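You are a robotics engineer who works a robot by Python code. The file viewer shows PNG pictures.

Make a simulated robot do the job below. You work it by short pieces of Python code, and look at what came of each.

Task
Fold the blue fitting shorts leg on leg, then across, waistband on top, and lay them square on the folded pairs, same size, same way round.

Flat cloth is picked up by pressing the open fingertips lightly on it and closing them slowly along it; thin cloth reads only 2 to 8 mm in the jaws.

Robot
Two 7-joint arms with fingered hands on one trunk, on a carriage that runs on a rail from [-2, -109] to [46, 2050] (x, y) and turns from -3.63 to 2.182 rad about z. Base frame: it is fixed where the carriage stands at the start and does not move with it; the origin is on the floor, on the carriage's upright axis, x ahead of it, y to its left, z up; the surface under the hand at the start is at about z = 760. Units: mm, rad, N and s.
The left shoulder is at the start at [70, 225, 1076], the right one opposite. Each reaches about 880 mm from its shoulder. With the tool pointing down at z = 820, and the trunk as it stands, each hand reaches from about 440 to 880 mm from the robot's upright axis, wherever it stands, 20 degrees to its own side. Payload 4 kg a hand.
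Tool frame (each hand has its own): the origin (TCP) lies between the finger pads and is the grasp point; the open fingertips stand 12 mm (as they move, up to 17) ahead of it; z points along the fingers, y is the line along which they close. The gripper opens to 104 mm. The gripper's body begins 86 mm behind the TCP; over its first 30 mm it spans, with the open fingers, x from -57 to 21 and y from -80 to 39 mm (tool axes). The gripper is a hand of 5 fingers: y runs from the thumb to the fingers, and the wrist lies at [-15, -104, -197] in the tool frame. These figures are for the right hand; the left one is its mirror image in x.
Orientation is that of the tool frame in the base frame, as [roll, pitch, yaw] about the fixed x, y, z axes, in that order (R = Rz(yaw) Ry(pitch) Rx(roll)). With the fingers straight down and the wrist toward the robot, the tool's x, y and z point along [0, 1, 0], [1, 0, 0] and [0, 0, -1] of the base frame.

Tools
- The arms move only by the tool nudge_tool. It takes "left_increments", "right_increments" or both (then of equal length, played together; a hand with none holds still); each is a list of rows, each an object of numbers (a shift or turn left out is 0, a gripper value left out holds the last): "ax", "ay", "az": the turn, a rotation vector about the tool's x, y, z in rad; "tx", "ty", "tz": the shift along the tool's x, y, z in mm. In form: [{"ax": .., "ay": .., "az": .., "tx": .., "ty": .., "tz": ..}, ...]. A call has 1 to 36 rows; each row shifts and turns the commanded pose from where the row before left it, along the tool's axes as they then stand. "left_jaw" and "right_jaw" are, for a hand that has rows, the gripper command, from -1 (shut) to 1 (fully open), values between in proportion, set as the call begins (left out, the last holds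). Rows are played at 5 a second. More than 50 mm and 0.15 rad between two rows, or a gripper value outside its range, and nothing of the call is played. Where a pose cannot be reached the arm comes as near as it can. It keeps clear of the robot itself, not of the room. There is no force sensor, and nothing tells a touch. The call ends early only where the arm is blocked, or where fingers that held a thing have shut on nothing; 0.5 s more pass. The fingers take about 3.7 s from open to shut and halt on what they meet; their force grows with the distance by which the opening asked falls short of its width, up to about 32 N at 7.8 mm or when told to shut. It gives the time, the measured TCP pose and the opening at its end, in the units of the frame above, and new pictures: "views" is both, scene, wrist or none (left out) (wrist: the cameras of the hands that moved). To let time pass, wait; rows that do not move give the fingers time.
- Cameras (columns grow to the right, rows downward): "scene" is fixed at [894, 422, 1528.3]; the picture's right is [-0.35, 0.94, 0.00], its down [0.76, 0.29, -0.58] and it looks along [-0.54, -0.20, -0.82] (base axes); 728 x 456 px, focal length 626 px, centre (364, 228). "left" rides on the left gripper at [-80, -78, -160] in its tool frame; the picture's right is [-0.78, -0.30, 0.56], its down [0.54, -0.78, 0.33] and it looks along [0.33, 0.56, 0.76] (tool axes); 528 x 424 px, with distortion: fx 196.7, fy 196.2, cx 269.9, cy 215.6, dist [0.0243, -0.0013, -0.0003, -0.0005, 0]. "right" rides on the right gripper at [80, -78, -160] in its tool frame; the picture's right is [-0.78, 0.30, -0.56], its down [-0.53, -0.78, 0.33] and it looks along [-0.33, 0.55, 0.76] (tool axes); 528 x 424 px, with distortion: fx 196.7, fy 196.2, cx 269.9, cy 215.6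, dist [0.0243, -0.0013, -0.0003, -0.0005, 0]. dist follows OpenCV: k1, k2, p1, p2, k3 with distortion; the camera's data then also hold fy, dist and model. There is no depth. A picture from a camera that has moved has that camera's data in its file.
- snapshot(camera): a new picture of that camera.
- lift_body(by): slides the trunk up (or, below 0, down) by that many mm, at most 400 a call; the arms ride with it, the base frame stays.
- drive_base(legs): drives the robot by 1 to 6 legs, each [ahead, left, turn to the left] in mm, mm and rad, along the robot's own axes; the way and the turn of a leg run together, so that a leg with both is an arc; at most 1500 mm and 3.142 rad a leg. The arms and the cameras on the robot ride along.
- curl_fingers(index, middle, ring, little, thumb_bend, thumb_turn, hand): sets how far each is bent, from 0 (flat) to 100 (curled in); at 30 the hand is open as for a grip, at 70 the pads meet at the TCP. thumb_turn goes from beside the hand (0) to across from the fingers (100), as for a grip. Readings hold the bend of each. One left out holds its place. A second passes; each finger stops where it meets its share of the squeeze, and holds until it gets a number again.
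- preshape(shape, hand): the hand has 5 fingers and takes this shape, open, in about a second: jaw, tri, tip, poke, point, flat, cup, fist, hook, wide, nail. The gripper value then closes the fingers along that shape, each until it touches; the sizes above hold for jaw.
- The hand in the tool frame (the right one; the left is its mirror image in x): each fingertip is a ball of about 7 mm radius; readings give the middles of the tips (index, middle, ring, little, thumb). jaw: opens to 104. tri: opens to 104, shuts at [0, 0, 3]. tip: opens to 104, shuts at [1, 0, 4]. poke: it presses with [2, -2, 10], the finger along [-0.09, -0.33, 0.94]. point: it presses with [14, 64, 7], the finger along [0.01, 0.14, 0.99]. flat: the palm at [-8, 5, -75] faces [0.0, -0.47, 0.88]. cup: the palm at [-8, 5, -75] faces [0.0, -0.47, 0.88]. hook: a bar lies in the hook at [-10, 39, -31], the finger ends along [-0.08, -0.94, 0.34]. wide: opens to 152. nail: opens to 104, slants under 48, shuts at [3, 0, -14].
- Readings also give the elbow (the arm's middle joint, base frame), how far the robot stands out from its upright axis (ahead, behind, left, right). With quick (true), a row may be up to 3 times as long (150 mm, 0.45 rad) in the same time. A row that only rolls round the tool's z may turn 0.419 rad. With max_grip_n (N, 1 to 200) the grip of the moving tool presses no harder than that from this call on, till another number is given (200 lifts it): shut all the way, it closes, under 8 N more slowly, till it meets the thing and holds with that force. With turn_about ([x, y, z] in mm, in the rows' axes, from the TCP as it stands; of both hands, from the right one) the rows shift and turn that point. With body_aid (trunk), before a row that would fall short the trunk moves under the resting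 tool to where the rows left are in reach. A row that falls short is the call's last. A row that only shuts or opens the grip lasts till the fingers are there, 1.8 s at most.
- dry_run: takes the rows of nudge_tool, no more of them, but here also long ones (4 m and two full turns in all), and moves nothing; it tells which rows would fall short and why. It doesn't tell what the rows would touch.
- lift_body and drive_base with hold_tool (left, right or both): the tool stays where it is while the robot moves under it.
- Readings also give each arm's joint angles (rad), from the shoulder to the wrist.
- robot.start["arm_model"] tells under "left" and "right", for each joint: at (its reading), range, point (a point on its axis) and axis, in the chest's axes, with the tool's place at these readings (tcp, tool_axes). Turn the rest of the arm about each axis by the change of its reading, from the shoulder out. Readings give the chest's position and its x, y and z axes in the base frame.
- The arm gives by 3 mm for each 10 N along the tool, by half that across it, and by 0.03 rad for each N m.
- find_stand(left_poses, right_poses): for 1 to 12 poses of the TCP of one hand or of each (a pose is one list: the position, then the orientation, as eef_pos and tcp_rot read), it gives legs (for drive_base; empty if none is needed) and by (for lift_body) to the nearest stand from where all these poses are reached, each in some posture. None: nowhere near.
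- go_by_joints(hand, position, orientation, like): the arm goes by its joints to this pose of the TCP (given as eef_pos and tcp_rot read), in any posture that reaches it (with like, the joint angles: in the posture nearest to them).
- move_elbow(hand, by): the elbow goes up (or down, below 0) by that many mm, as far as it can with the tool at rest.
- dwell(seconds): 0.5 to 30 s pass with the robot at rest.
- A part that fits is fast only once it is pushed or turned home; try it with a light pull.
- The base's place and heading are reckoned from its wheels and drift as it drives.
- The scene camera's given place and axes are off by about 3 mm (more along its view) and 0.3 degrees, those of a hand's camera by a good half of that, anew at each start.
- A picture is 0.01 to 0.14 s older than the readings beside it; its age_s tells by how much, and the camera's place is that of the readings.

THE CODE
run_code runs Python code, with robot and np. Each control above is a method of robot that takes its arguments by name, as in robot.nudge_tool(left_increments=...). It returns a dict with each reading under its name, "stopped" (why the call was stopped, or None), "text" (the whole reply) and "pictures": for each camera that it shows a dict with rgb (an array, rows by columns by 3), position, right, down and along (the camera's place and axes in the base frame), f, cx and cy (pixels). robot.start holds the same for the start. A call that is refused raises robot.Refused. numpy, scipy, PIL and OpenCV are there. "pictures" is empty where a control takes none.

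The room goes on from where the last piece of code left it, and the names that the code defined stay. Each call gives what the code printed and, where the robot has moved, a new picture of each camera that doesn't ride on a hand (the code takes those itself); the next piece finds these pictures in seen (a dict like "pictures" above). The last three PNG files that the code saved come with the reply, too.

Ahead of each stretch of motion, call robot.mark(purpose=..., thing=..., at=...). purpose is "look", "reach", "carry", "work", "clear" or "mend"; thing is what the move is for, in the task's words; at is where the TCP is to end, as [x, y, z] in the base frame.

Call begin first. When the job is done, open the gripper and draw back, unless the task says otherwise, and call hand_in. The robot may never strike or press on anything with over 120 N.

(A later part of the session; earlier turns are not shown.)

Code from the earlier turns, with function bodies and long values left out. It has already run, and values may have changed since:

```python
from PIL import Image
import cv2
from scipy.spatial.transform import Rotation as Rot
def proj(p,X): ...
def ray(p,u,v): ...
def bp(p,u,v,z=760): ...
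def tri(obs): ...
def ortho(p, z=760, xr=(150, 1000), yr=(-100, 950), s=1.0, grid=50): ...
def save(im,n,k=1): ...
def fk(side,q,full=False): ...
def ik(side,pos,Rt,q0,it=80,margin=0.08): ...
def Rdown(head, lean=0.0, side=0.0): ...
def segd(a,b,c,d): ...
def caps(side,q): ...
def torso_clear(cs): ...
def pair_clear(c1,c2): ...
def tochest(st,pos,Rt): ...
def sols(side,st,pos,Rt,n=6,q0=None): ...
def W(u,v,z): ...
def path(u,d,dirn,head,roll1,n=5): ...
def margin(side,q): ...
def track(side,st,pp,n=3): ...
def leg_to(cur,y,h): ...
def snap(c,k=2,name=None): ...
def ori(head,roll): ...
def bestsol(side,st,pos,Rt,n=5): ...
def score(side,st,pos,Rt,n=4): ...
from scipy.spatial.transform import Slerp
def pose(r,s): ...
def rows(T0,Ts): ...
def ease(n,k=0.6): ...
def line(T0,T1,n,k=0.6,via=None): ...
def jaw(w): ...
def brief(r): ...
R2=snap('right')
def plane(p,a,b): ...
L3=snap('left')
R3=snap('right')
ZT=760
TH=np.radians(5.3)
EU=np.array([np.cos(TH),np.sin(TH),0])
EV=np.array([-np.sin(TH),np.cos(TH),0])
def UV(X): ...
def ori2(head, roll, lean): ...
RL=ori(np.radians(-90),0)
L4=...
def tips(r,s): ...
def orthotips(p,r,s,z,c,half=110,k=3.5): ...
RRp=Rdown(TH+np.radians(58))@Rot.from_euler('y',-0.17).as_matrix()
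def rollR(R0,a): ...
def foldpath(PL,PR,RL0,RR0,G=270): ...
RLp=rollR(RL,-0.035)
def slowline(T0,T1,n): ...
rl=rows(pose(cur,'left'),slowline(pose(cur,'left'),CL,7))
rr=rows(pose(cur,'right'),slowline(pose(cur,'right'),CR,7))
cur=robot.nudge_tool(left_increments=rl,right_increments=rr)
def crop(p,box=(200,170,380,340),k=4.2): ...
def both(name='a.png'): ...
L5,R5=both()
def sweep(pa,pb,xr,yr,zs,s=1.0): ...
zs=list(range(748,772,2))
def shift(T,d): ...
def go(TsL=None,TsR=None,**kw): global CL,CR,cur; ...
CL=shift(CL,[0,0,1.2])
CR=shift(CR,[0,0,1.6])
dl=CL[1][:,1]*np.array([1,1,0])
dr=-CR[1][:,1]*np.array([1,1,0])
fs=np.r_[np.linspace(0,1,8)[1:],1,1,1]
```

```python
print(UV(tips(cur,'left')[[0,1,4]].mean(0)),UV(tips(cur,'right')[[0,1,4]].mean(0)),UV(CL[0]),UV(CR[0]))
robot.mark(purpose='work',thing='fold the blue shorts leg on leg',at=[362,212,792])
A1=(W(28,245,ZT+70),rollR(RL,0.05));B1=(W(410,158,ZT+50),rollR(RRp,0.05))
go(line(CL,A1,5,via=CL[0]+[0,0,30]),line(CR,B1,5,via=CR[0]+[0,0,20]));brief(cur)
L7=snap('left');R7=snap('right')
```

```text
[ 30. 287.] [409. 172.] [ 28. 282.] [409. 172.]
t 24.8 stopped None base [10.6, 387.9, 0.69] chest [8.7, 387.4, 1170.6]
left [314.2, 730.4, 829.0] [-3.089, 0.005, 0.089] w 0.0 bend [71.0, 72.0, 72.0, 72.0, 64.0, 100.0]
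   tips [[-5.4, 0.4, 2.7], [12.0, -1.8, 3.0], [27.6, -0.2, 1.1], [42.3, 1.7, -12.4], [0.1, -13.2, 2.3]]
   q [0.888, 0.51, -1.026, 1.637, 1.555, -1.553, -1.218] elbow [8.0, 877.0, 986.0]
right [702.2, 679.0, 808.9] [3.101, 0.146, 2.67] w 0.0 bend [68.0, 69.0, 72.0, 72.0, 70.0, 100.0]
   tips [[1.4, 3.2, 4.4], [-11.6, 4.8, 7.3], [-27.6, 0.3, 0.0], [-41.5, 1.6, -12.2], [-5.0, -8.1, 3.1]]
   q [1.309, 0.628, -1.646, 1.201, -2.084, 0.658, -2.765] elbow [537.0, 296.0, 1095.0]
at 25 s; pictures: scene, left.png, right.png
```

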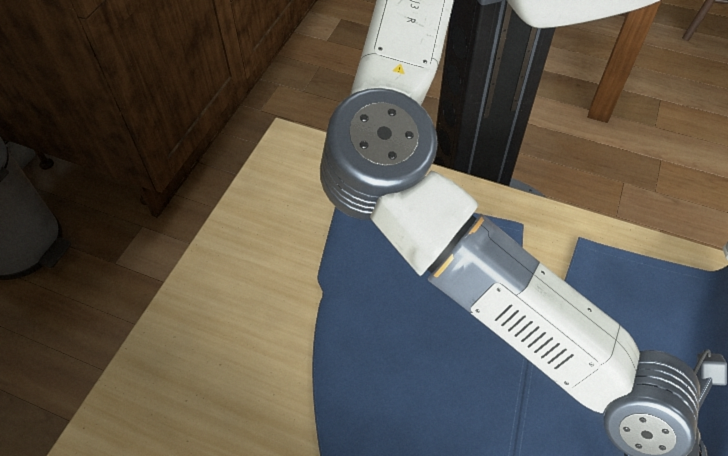

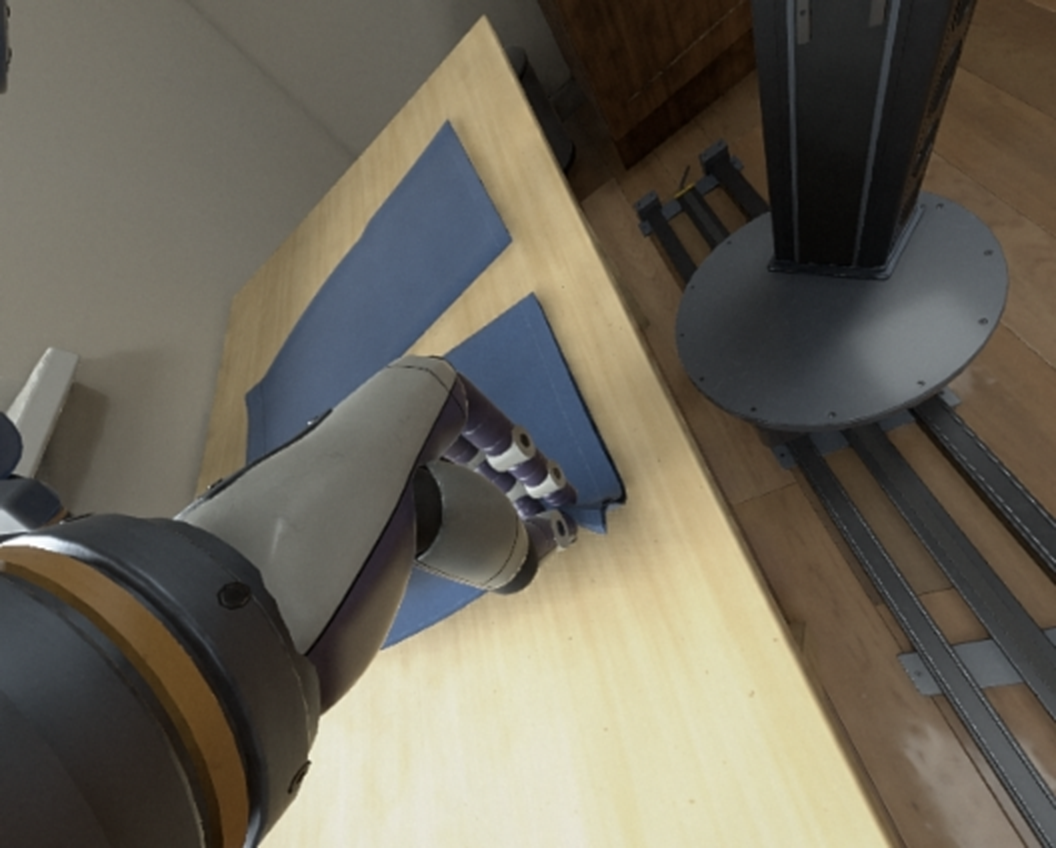

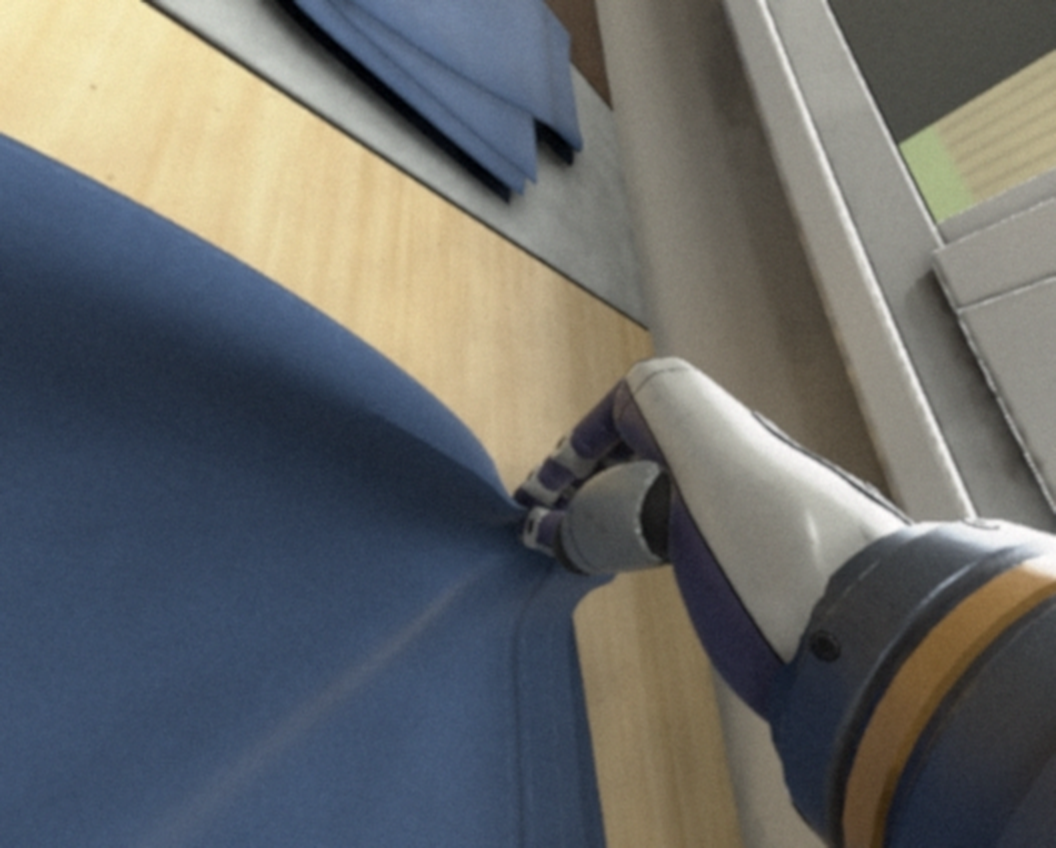

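```python
A2=(W(29,135,ZT+190),rollR(RL,0.3));B2=(W(407,128,ZT+85),rollR(RRp,0.25))
go(line(CL,A2,7),line(CR,B2,7));brief(cur)
L8=snap('left');R8=snap('right')
```

```text
t 26.7 stopped None base [10.6, 387.9, 0.69] chest [8.8, 387.6, 1170.6]
left [325.6, 620.7, 948.0] [-2.838, 0.0, 0.091] w 0.0 bend [71.0, 72.0, 72.0, 72.0, 64.0, 100.0]
   tips [[-5.4, 0.4, 2.7], [12.0, -1.8, 3.0], [27.6, -0.2, 1.1], [42.3, 1.7, -12.4], [0.1, -13.2, 2.3]]
   q [1.136, 0.244, -1.108, 1.878, 1.466, -1.74, -0.648] elbow [113.0, 852.0, 1038.0]
right [701.6, 650.0, 843.8] [2.929, 0.034, 2.654] w 0.0 bend [68.0, 69.0, 72.0, 72.0, 70.0, 100.0]
   tips [[3.0, 3.3, 3.8], [-11.6, 4.8, 7.3], [-27.6, 0.3, 0.0], [-41.5, 1.6, -12.2], [-6.1, -9.7, 2.2]]
   q [1.276, 0.829, -1.581, 1.403, -2.112, 0.501, -2.693] elbow [538.0, 227.0, 1099.0]
at 28 s; pictures: scene, left.png, right.png
```

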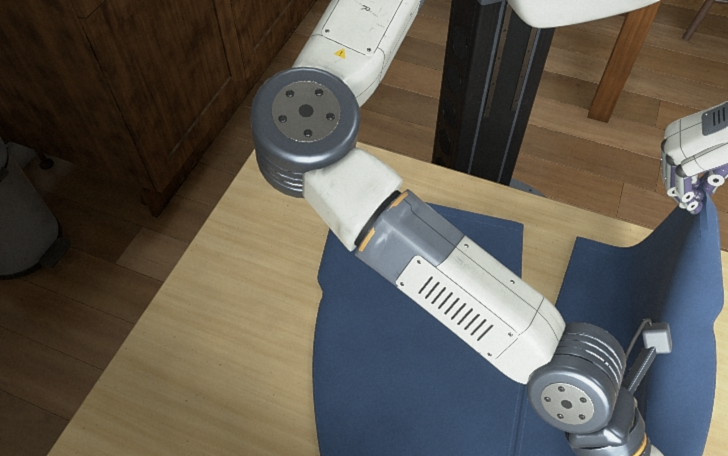

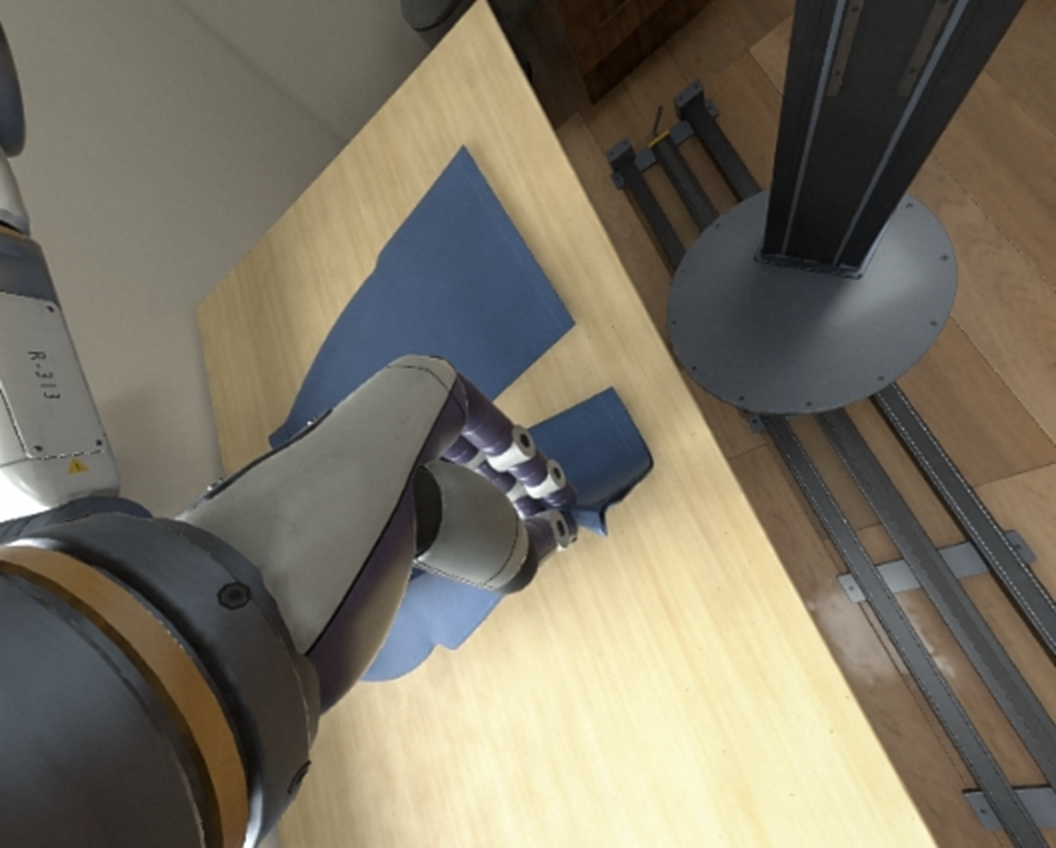

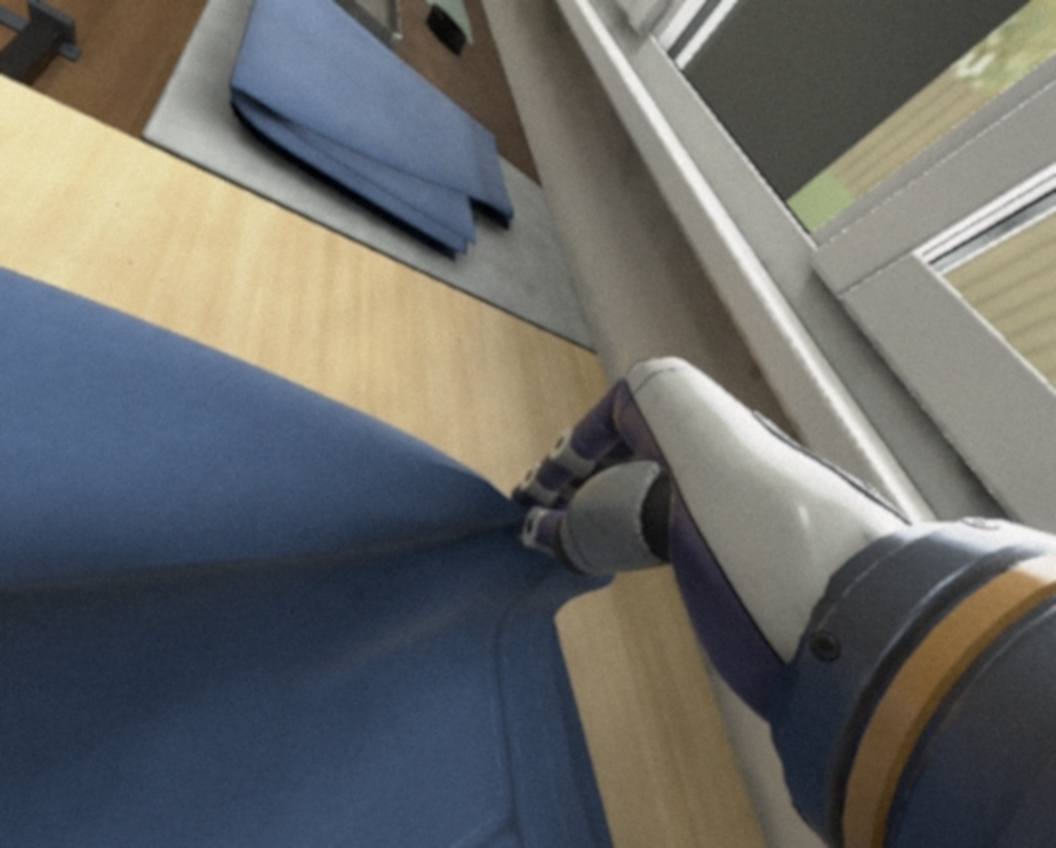

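```python
def ride(r0,r1,T):
    b0=r0['robot x, y, heading'];b1=r1['robot x, y, heading']
    Rz=Rot.from_euler('z',b1[2]-b0[2]).as_matrix()
    return (Rz@(T[0]-np.array([b0[0],b0[1],0]))+np.array([b1[0],b1[1],0]),Rz@T[1])
prev=cur;b=cur['robot x, y, heading']
cur=robot.drive_base(legs=[leg_to(b,b[1]-250,b[2])]);brief(cur)
CL=ride(prev,cur,CL);CR=ride(prev,cur,CR);print(CL[0],CR[0],UV(CL[0]),UV(CR[0]))
L9=snap('left');R9=snap('right')
```

```text
t 29.8 stopped None base [1.9, 138.1, 0.696] chest [3.2, 141.6, 1170.5]
left [320.2, 374.8, 947.3] [-2.841, 0.002, 0.091] w 0.0 bend [71.0, 72.0, 72.0, 72.0, 64.0, 100.0]
   tips [[-5.4, 0.4, 2.7], [12.0, -1.8, 3.0], [27.6, -0.2, 1.1], [42.3, 1.7, -12.4], [0.1, -13.2, 2.3]]
   q [1.136, 0.244, -1.108, 1.876, 1.466, -1.74, -0.649] elbow [107.0, 604.0, 1038.0]
right [695.9, 403.6, 842.8] [2.93, 0.034, 2.654] w 0.0 bend [68.0, 69.0, 72.0, 72.0, 70.0, 100.0]
   tips [[3.0, 3.3, 3.8], [-11.6, 4.8, 7.3], [-27.6, 0.3, 0.0], [-41.5, 1.6, -12.2], [-5.6, -8.6, 2.7]]
   q [1.276, 0.827, -1.581, 1.401, -2.11, 0.499, -2.695] elbow [532.0, -20.0, 1099.0]
[315.09741475 373.0040535  950.        ] [691.9534832  403.21172925 845.        ] [  -4. -111.] [ 374. -116.]
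at 30 s; pictures: scene, left.png, right.png
```

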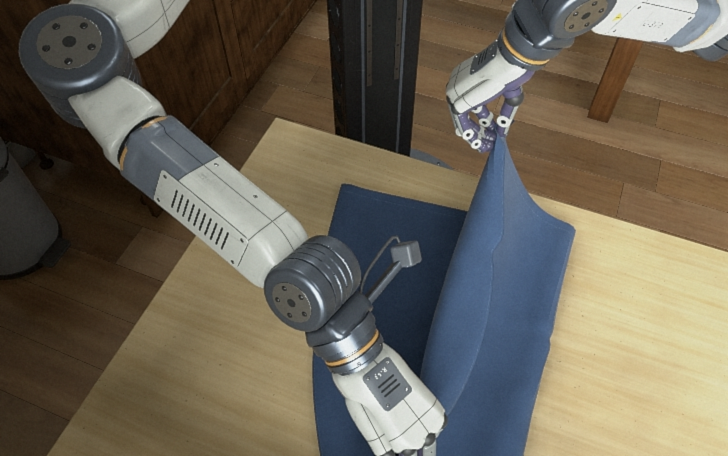

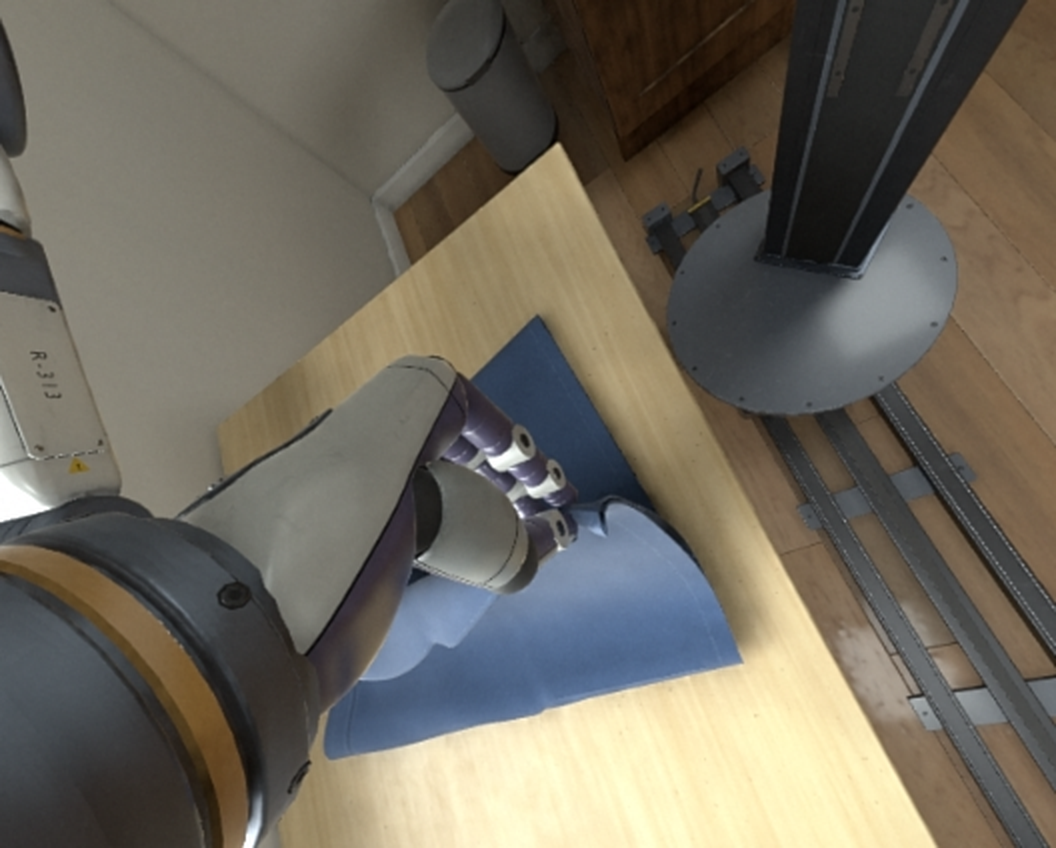

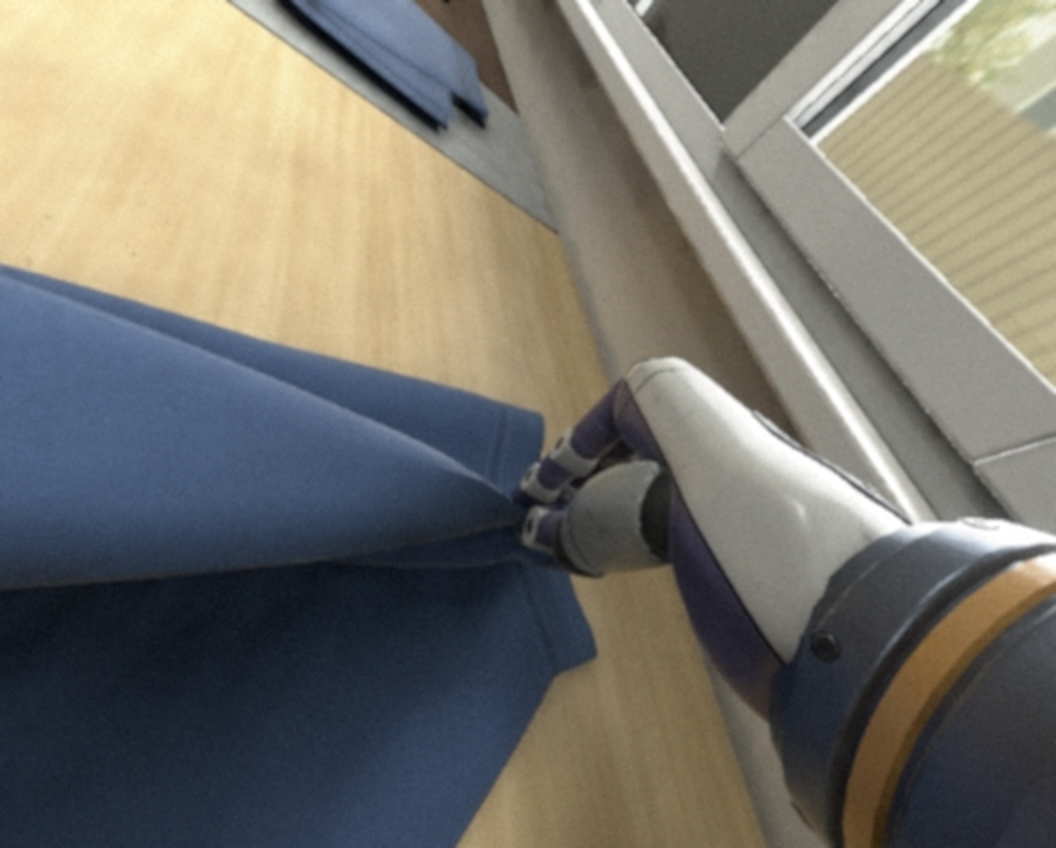

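```python
hR=bp(L9,539/2,316/2,768);wR=bp(R9,597/2,657/2,775);bR=bp(R9,556/2,676/2,770)
print(hR.round(),UV(hR),wR.round(),UV(wR),bR.round(),UV(bR),'inner',UV(bp(L9,742/2,663/2,770)),'fold at waist',UV(bp(R9,543/2,412/2,780)))
CL=(pose(cur,'left')[0]+[0,0,1.5],pose(cur,'left')[1]);CR=(pose(cur,'right')[0]+[0,0,1.5],pose(cur,'right')[1])
for rl_,rr_ in ((0.6,0.6),(0.75,0.75),(0.9,0.85)):
    A3=(W(UV(hR)[0]+27,UV(hR)[1]+38,ZT+42),rollR(RL,rl_));B3=(W(409,-165,ZT+42),rollR(RRp,rr_))
    d=robot.dry_run(left_increments=rows(CL,line(CL,A3,10)),right_increments=rows(CR,line(CR,B3,10)));print(rl_,d['text'])
```

```text
[333. 174. 768.] [  -5. -311.] [789. 328. 775.] [ 463. -200.] [755. 324. 770.] [ 429. -200.] inner [-1. 42.] fold at waist [481. -13.]
0.6 every row is in reach
left fingertips at the last pose, as now bent (base frame): [[350.0, 213.0, 798.0], [368.0, 216.0, 799.0], [383.0, 215.0, 800.0], [399.0, 207.0, 810.0], [355.0, 224.0, 806.0]]
right fingertips at the last pose, as now bent (base frame): [[731.0, 361.0, 800.0], [745.0, 356.0, 795.0], [756.0, 343.0, 797.0], [768.0, 331.0, 806.0], [733.0, 348.0, 794.0]]
0.75 left hand would fall short: row 10 (row 10: the arm would meet the robot's body; short by 8.0 mm and 0.017 rad; the last pose is in reach with the trunk moved by -100.0 mm; with body_aid the robot looks for a place from which the rows are in reach)
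left fingertips at the last pose, as now bent (base frame): [[350.0, 213.0, 798.0], [368.0, 216.0, 800.0], [383.0, 215.0, 800.0], [399.0, 206.0, 808.0], [355.0, 223.0, 808.0]]
right fingertips at the last pose, as now bent (base frame): [[730.0, 361.0, 801.0], [744.0, 357.0, 795.0], [756.0, 343.0, 795.0], [768.0, 331.0, 802.0], [733.0, 349.0, 793.0]]
0.9 left hand would fall short: row 9, 10 (row 9: the arm would meet the robot's body; short by 15.0 mm and 0.035 rad; no clear posture reaches the last pose from here; it does with the tool turned by [-0.175, -0.14, -0.14] rad about the base axes; with body_aid the robot looks for a place from which the rows are in reach)
left fingertips at the last pose, as now bent (base frame): [[350.0, 213.0, 799.0], [368.0, 216.0, 801.0], [383.0, 215.0, 800.0], [399.0, 205.0, 807.0], [355.0, 221.0, 810.0]]
right fingertips at the last pose, as now bent (base frame): [[731.0, 361.0, 801.0], [744.0, 358.0, 796.0], [756.0, 344.0, 794.0], [768.0, 331.0, 799.0], [733.0, 350.0, 792.0]]
at 30 s; pictures: scene
```

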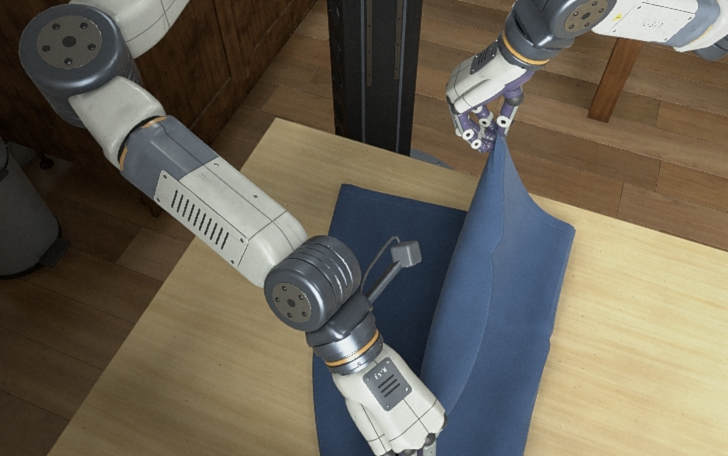

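```python
A3=(W(23,-275,ZT+38),rollR(RL,0.66));B3=(W(403,-166,ZT+38),rollR(RRp,0.78))
pl=line(CL,A3,10,via=(CL[0]+A3[0])/2+EU*8-EV*12+[0,0,12]);pr=line(CR,B3,10,via=(CR[0]+B3[0])/2+EU*8)
d=robot.dry_run(left_increments=rows(CL,pl),right_increments=rows(CR,pr));print(d['text'])
if d['text'].startswith('every'):
    go(pl,pr);brief(cur)
    L10=snap('left');R10=snap('right')
```

```text
every row is in reach
left fingertips at the last pose, as now bent (base frame): [[351.0, 211.0, 795.0], [369.0, 215.0, 796.0], [384.0, 213.0, 796.0], [400.0, 205.0, 805.0], [356.0, 221.0, 803.0]]
right fingertips at the last pose, as now bent (base frame): [[724.0, 359.0, 797.0], [738.0, 356.0, 791.0], [750.0, 342.0, 790.0], [762.0, 329.0, 797.0], [727.0, 348.0, 789.0]]
t 33.6 stopped None base [1.9, 138.2, 0.696] chest [3.1, 139.6, 1169.8]
left [356.8, 210.0, 796.7] [-2.48, -0.001, 0.093] w 0.0 bend [71.0, 72.0, 72.0, 72.0, 64.0, 100.0]
   tips [[-5.4, 0.4, 2.7], [12.0, -1.8, 3.0], [27.6, -0.2, 1.1], [42.3, 1.7, -12.4], [0.1, -13.2, 2.3]]
   q [1.07, -0.302, -1.632, 1.449, 1.079, -1.618, -0.415] elbow [204.0, 444.0, 1016.0]
right [725.1, 353.4, 796.9] [2.48, -0.251, 2.706] w 0.0 bend [69.0, 69.0, 72.0, 72.0, 70.0, 100.0]
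   tips [[3.0, 3.3, 3.8], [-11.6, 4.8, 7.3], [-27.6, 0.3, 0.0], [-41.5, 1.6, -12.2], [-5.9, -9.4, 2.3]]
   q [1.18, 0.901, -1.878, 1.182, -2.014, -0.436, -2.529] elbow [523.0, -51.0, 1078.0]
at 34 s; pictures: scene, left.png, right.png
```

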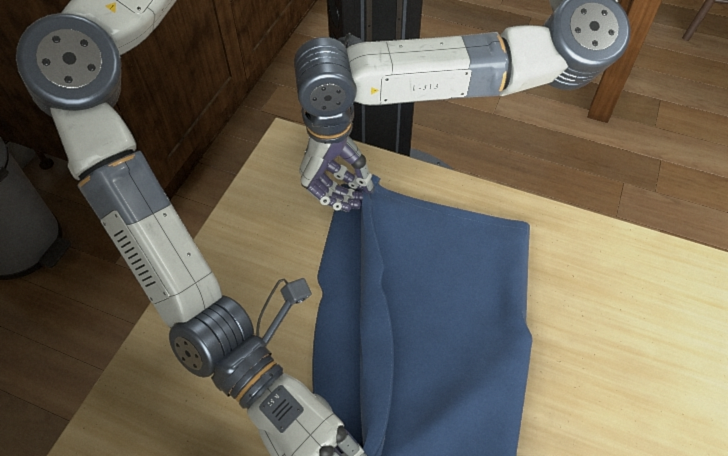

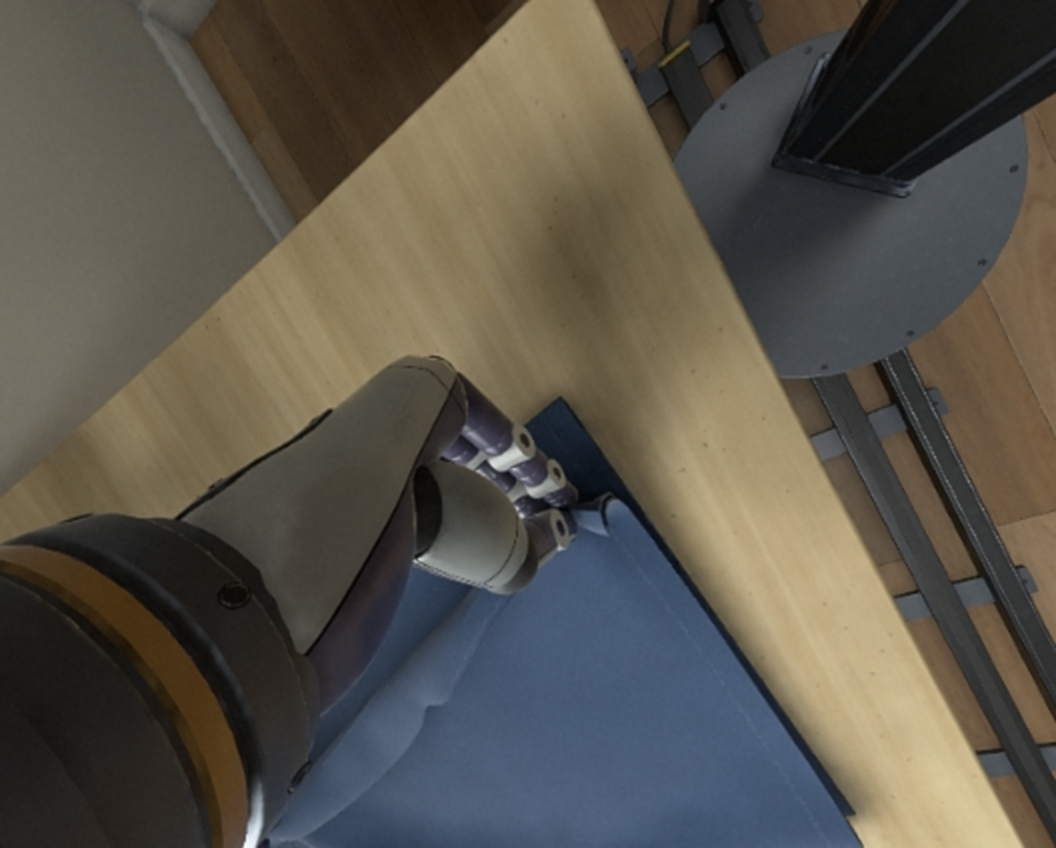

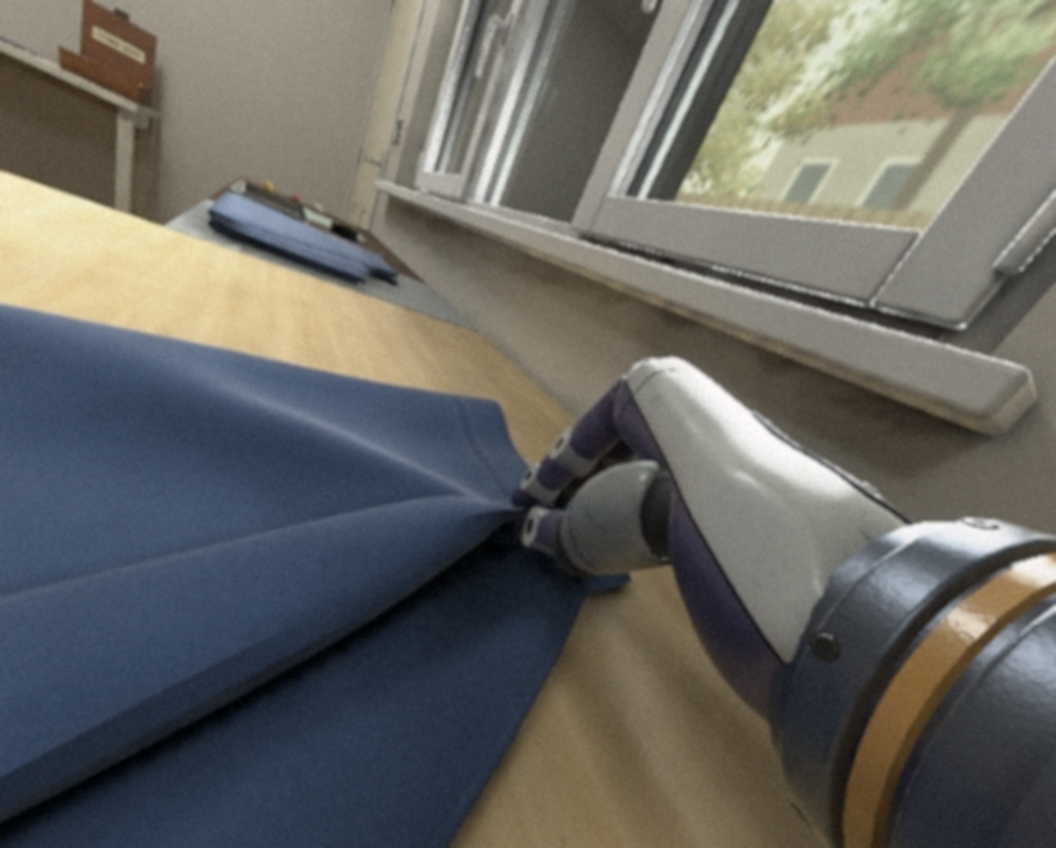

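```python
robot.mark(purpose='clear',thing='blue shorts, folded leg on leg',at=[360,185,860])
pl=[shift(CL,[0,0,-2]),shift(CL,[0,0,-4]),shift(CL,[0,0,-4]),shift(CL,[0,0,-4]),shift(CL,[0,0,-4])]
pr=[shift(CR,[0,0,-1]),shift(CR,[0,0,-2]),shift(CR,[0,0,-2]),shift(CR,[0,0,-2]),shift(CR,[0,0,-2])]
A4=(CL[0]-EV*35+[0,0,70],rollR(RL,0.35));B4=(CR[0]-EV*55+[0,0,70],rollR(RRp,0.5))
pl+=line(pl[-1],A4,7,via=pl[-1][0]-EV*25+[0,0,20]);pr+=line(pr[-1],B4,7,via=pr[-1][0]-EV*35+[0,0,20])
d=robot.dry_run(left_increments=rows(CL,pl),right_increments=rows(CR,pr));print(d['text'])
if d['text'].startswith('every'):
    go(pl,pr,left_jaw=jaw(36),right_jaw=jaw(36));brief(cur)
    L11=snap('left');R11=snap('right')
```

```text
every row is in reach
left fingertips at the last pose, as now bent (base frame): [[354.0, 175.0, 864.0], [372.0, 179.0, 865.0], [387.0, 178.0, 866.0], [403.0, 173.0, 877.0], [359.0, 188.0, 869.0]]
right fingertips at the last pose, as now bent (base frame): [[729.0, 304.0, 865.0], [743.0, 299.0, 861.0], [755.0, 286.0, 864.0], [767.0, 275.0, 874.0], [732.0, 290.0, 860.0]]
t 36.7 stopped None base [1.9, 138.2, 0.696] chest [3.0, 139.8, 1171.0]
left [359.8, 175.0, 866.8] [-2.787, -0.006, 0.094] w 35.5 bend [56.0, 56.0, 56.0, 56.0, 57.0, 100.0]
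   tips [[-5.9, 25.5, 4.1], [11.3, 24.9, 4.0], [27.0, 26.5, -0.1], [43.0, 27.6, -12.2], [0.1, -25.8, 3.0]]
   q [1.175, -0.225, -1.506, 1.595, 1.29, -1.454, -0.393] elbow [206.0, 477.0, 1046.0]
right [731.1, 298.9, 867.7] [2.719, -0.1, 2.658] w 36.5 bend [56.0, 56.0, 56.0, 56.0, 56.0, 100.0]
   tips [[6.0, 24.9, 4.1], [-11.0, 24.7, 3.3], [-29.1, 24.8, 0.8], [-42.4, 27.1, -11.4], [0.2, -26.6, 3.3]]
   q [1.669, 1.059, -2.246, 1.471, -2.225, -0.112, -2.295] elbow [525.0, -94.0, 1176.0]
at 37 s; pictures: scene, left.png, right.png
```

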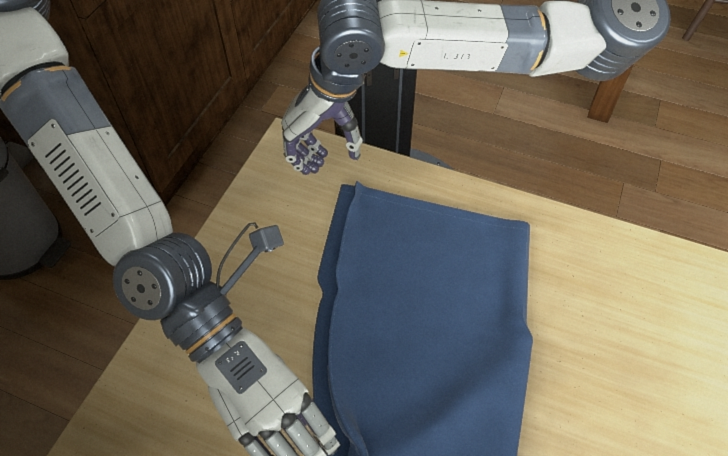

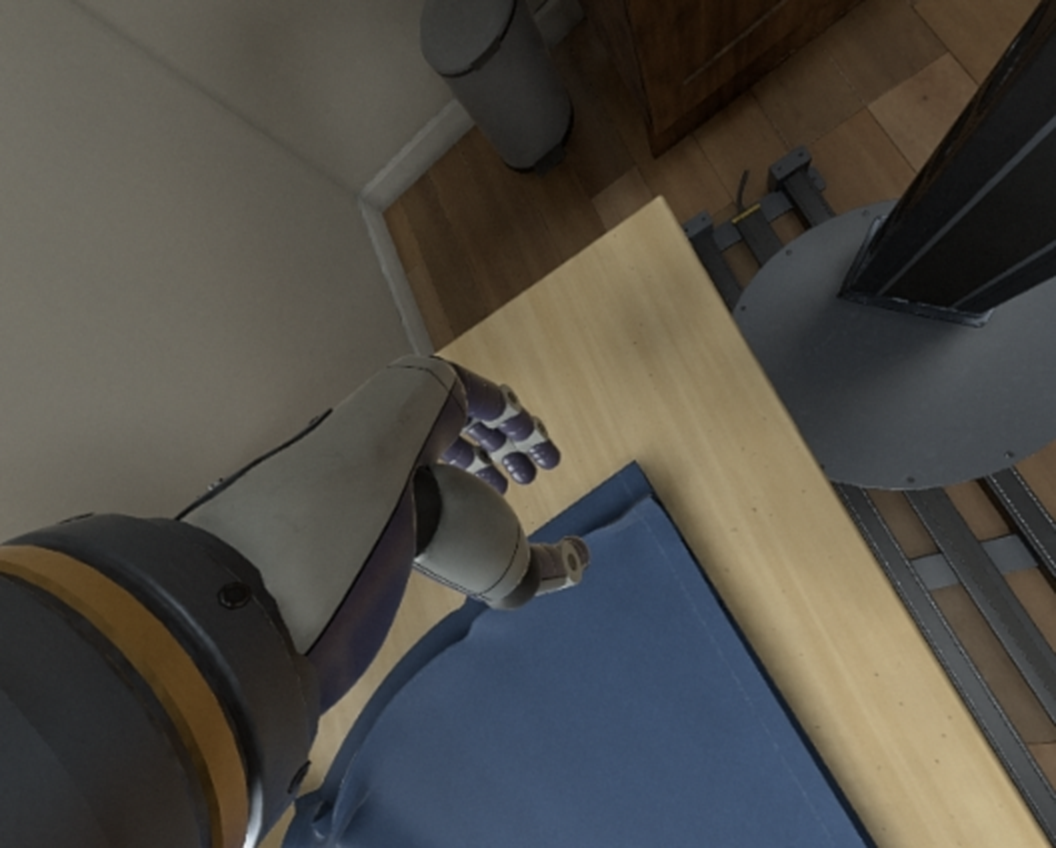

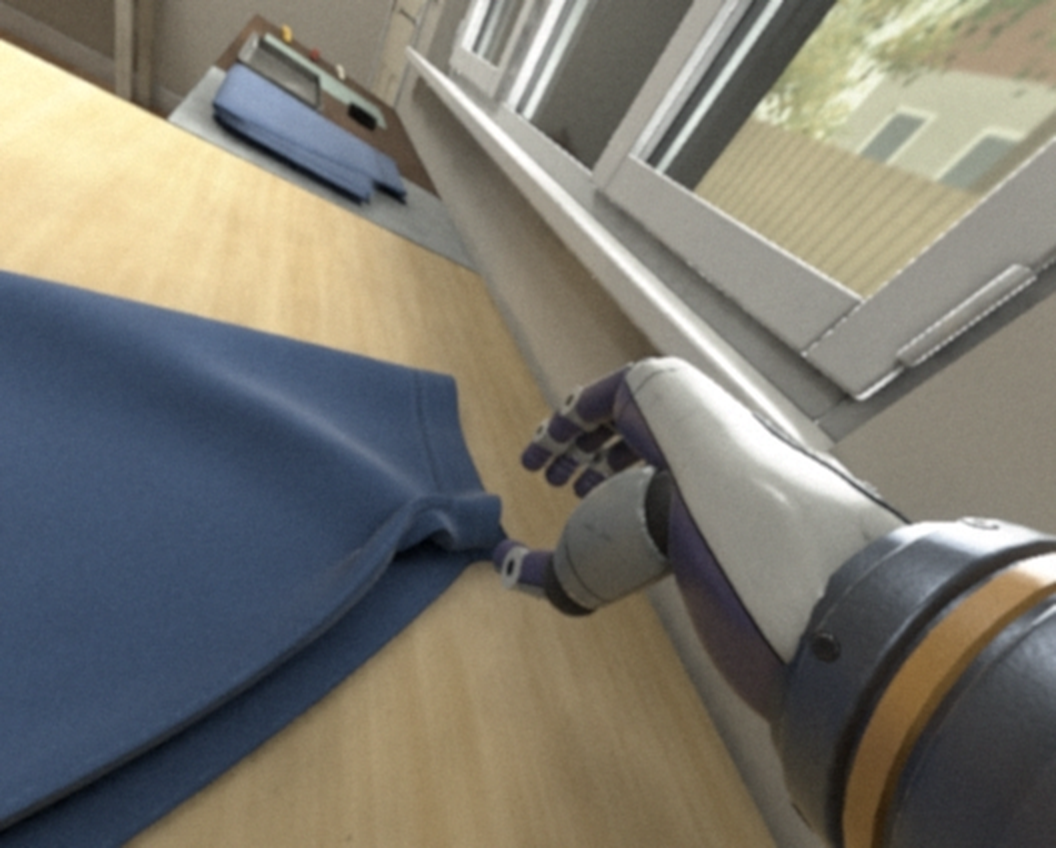

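```python
S11=snap('scene',0)
save(np.hstack([ortho(S11,772,(250,850),(120,560),1.6),ortho(L11,772,(250,850),(120,560),1.6)]),'a.png')
save(crop(R11,(130,160,290,320),6),'b.png')
save(ortho(R11,775,(450,850),(150,560),2.2),'c.png')
```

```text
at 37 s; pictures: a.png, b.png, c.png
```

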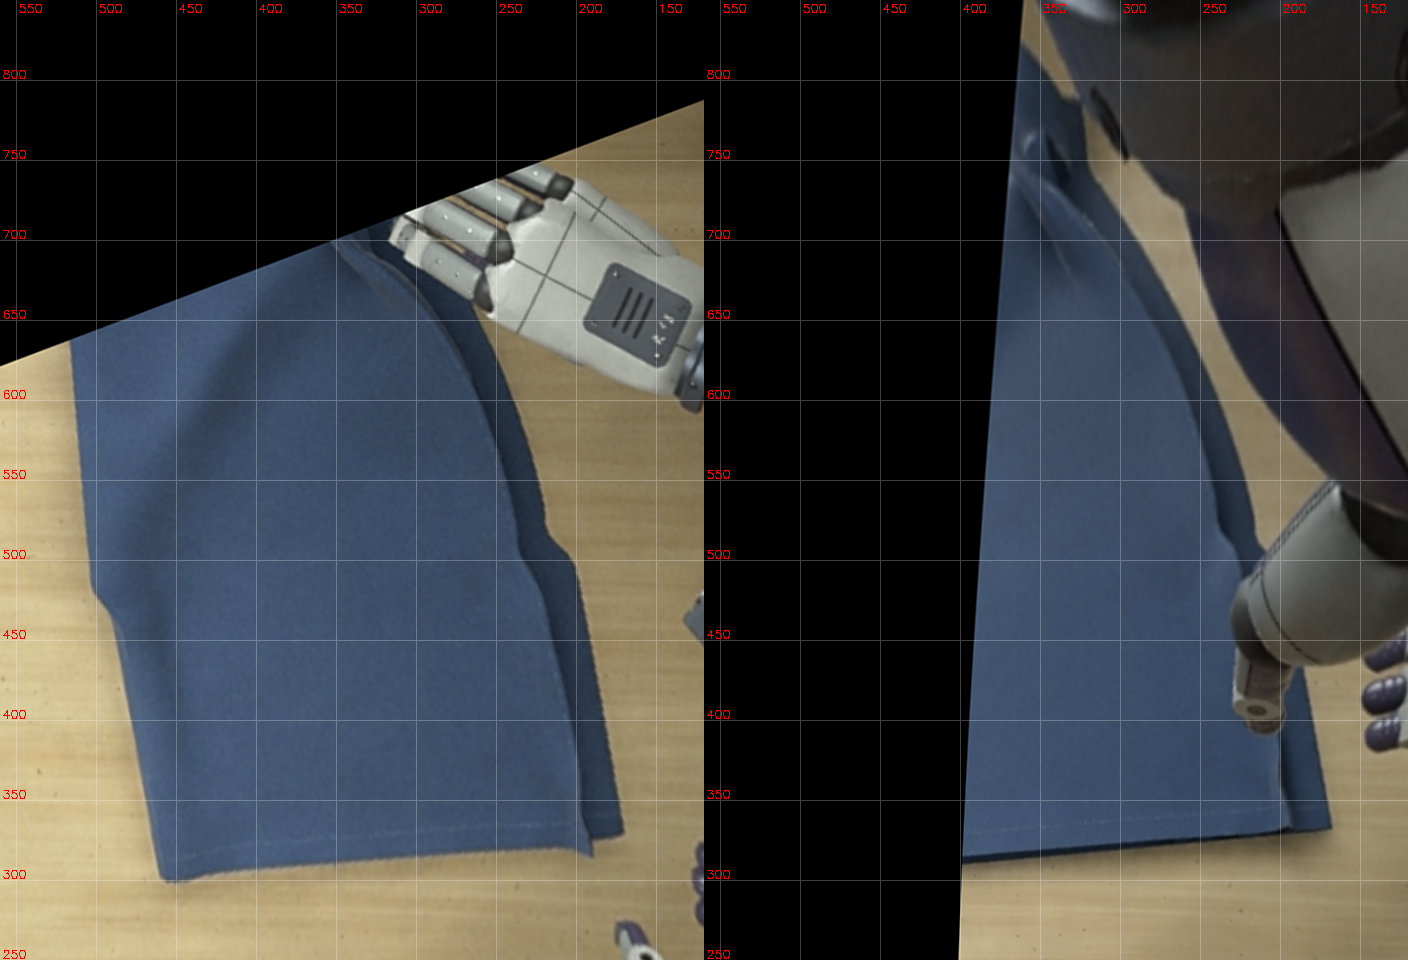

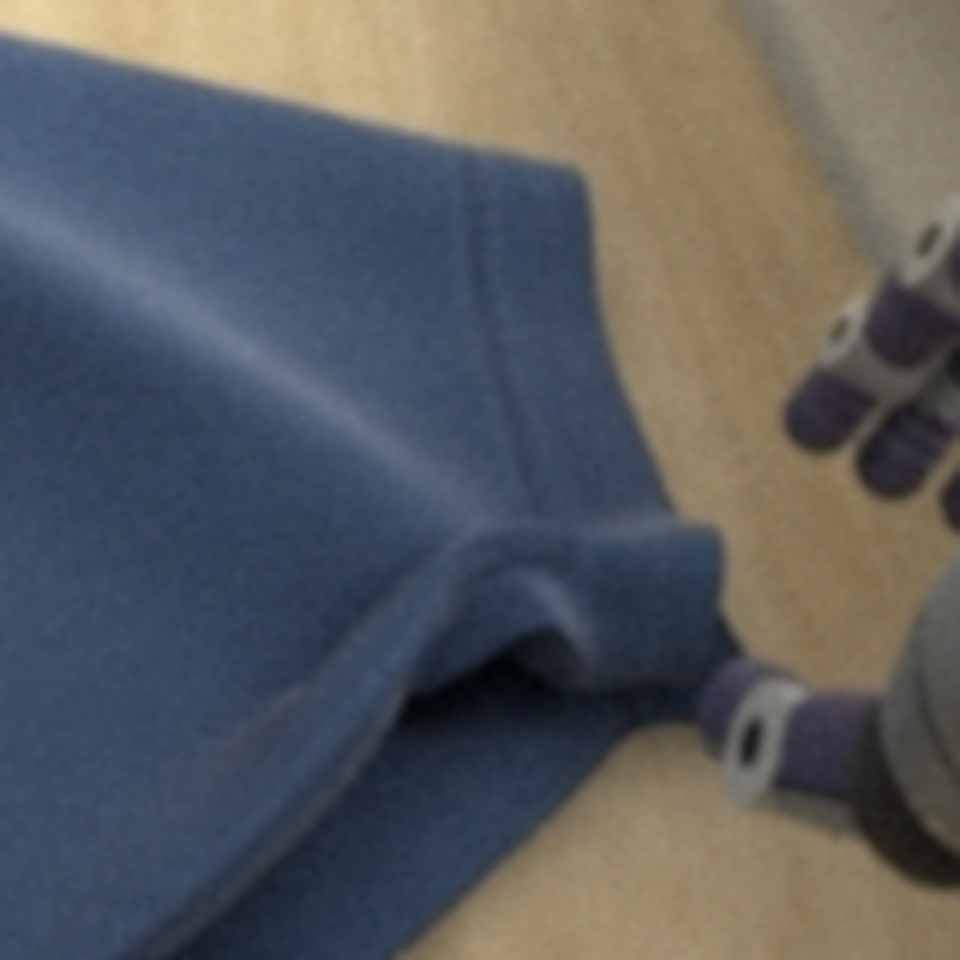

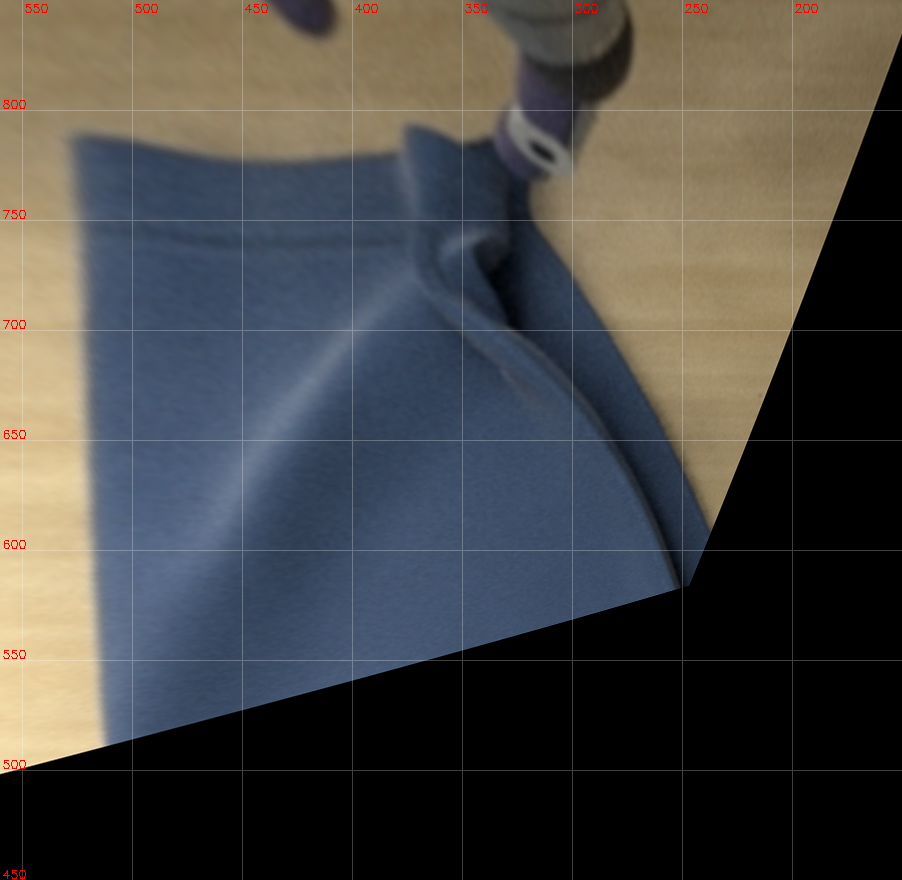

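```python
def chk(st,pl,pr,Rl,Rr):
    a=score('left',st,np.array(pl,float),Rl,6);b=score('right',st,np.array(pr,float),Rr,6)
    print(st,np.round(pl),np.round(pr),a and (round(float(a[0]),2),a[1].round(1)),b and (round(float(b[0]),2),b[1].round(1)), a and b and round(pair_clear(caps('left',a[1]),caps('right',b[1]))))
for z in (1171,):
    chk((355,0.03,z),W(197,-14,772),W(197,-282,772),Rdown(TH),Rdown(TH))
    chk((355,0.03,z),W(197,-14,1090)+[60,0,0],W(197,-282,1090)+[60,0,0],Rdown(0,0.4),Rdown(0,0.4))
    for x,zz,ln in ((860,1075,0.5),(700,930,0.7),(575,820,0.85),(575,820,0.6),(520,860,0.85)):
        chk((1105,0.03,z),[x,1235,zz],[x,967,zz],Rdown(0,ln),Rdown(0,ln))
print('sill corner',tri([(R10,1022/2,366/2),(R11,830/2,430/2),(L7,52/2,348/2)]))
print('sill corner',tri([(R10,985/2,432/2),(L7,78/2,354/2),(L4,108/2,330/2)]))
n1,d1=plane(R2,(215,0),(600,352));n2,d2=plane(R10,(380,190),(985,434));n3,d3=plane(R2,(250,0),(620,352));n4,d4=plane(R10,(378,184),(1000,365))
for y in (900,1100,1300): print('sill',np.linalg.solve(np.array([n1,n2,[0,1,0]]),[d1,d2,y]).round(),np.linalg.solve(np.array([n3,n4,[0,1,0]]),[d3,d4,y]).round())
```

```text
(355, 0.03, 1171) [506. 488. 772.] [531. 221. 772.] (0.53, array([ 0.5,  0.6, -1. ,  2. ,  0.2, -1.5,  1.1])) (0.19, array([ 1.3,  0.8, -1.9,  2. , -2.7,  1.1, -1.6])) 58
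(355, 0.03, 1171) [ 566.  488. 1090.] [ 591.  221. 1090.] (0.31, array([ 1.3,  0.7, -1. ,  2.2,  0.5, -1.7,  1.1])) (0.35, array([ 1.6,  0.8, -1.4,  2.2, -2.5,  1.5, -1.8])) 60
(1105, 0.03, 1171) [ 860 1235 1075] [ 860  967 1075] (0.74, array([ 1.7,  0.3, -1.7,  1.1,  0.7, -0.8,  1.1])) (0.49, array([ 1.8,  0.4, -1.9,  1.1, -2.4,  0.7, -1.9])) 58
(1105, 0.03, 1171) [ 700 1235  930] [700 967 930] (0.71, array([ 0.7,  0.5, -1. ,  1.8, -0.3, -1. ,  1.2])) None None
(1105, 0.03, 1171) [ 575 1235  820] [575 967 820] (0.59, array([ 0.3,  0.6, -1. ,  1.9, -0.9, -1. ,  1.6])) None None
(1105, 0.03, 1171) [ 575 1235  820] [575 967 820] (0.51, array([ 0.4,  0.6, -1.1,  2. , -0.5, -1.1,  1.3])) None None
(1105, 0.03, 1171) [ 520 1235  860] [520 967 860] (0.35, array([ 0.3,  0.7, -1.2,  2.2, -0.9, -1.2,  1.5])) None None
sill corner (array([893.73898022, 283.82014064, 953.87284988]), [array([-6.1, -8.8]), array([-3.8, 11.7]), array([-4.4, -0.9])])
sill corner (array([908.53465816, 270.13806965, 920.87116374]), [array([ 4.4, -3.1]), array([1.3, 0.9]), array([0.7, 0.1])])
sill [938. 900. 919.] [923. 900. 946.]
sill [ 932. 1100.  919.] [ 922. 1100.  944.]
sill [ 926. 1300.  919.] [ 921. 1300.  942.]
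at 37 s; pictures: none, as the robot has not moved
```

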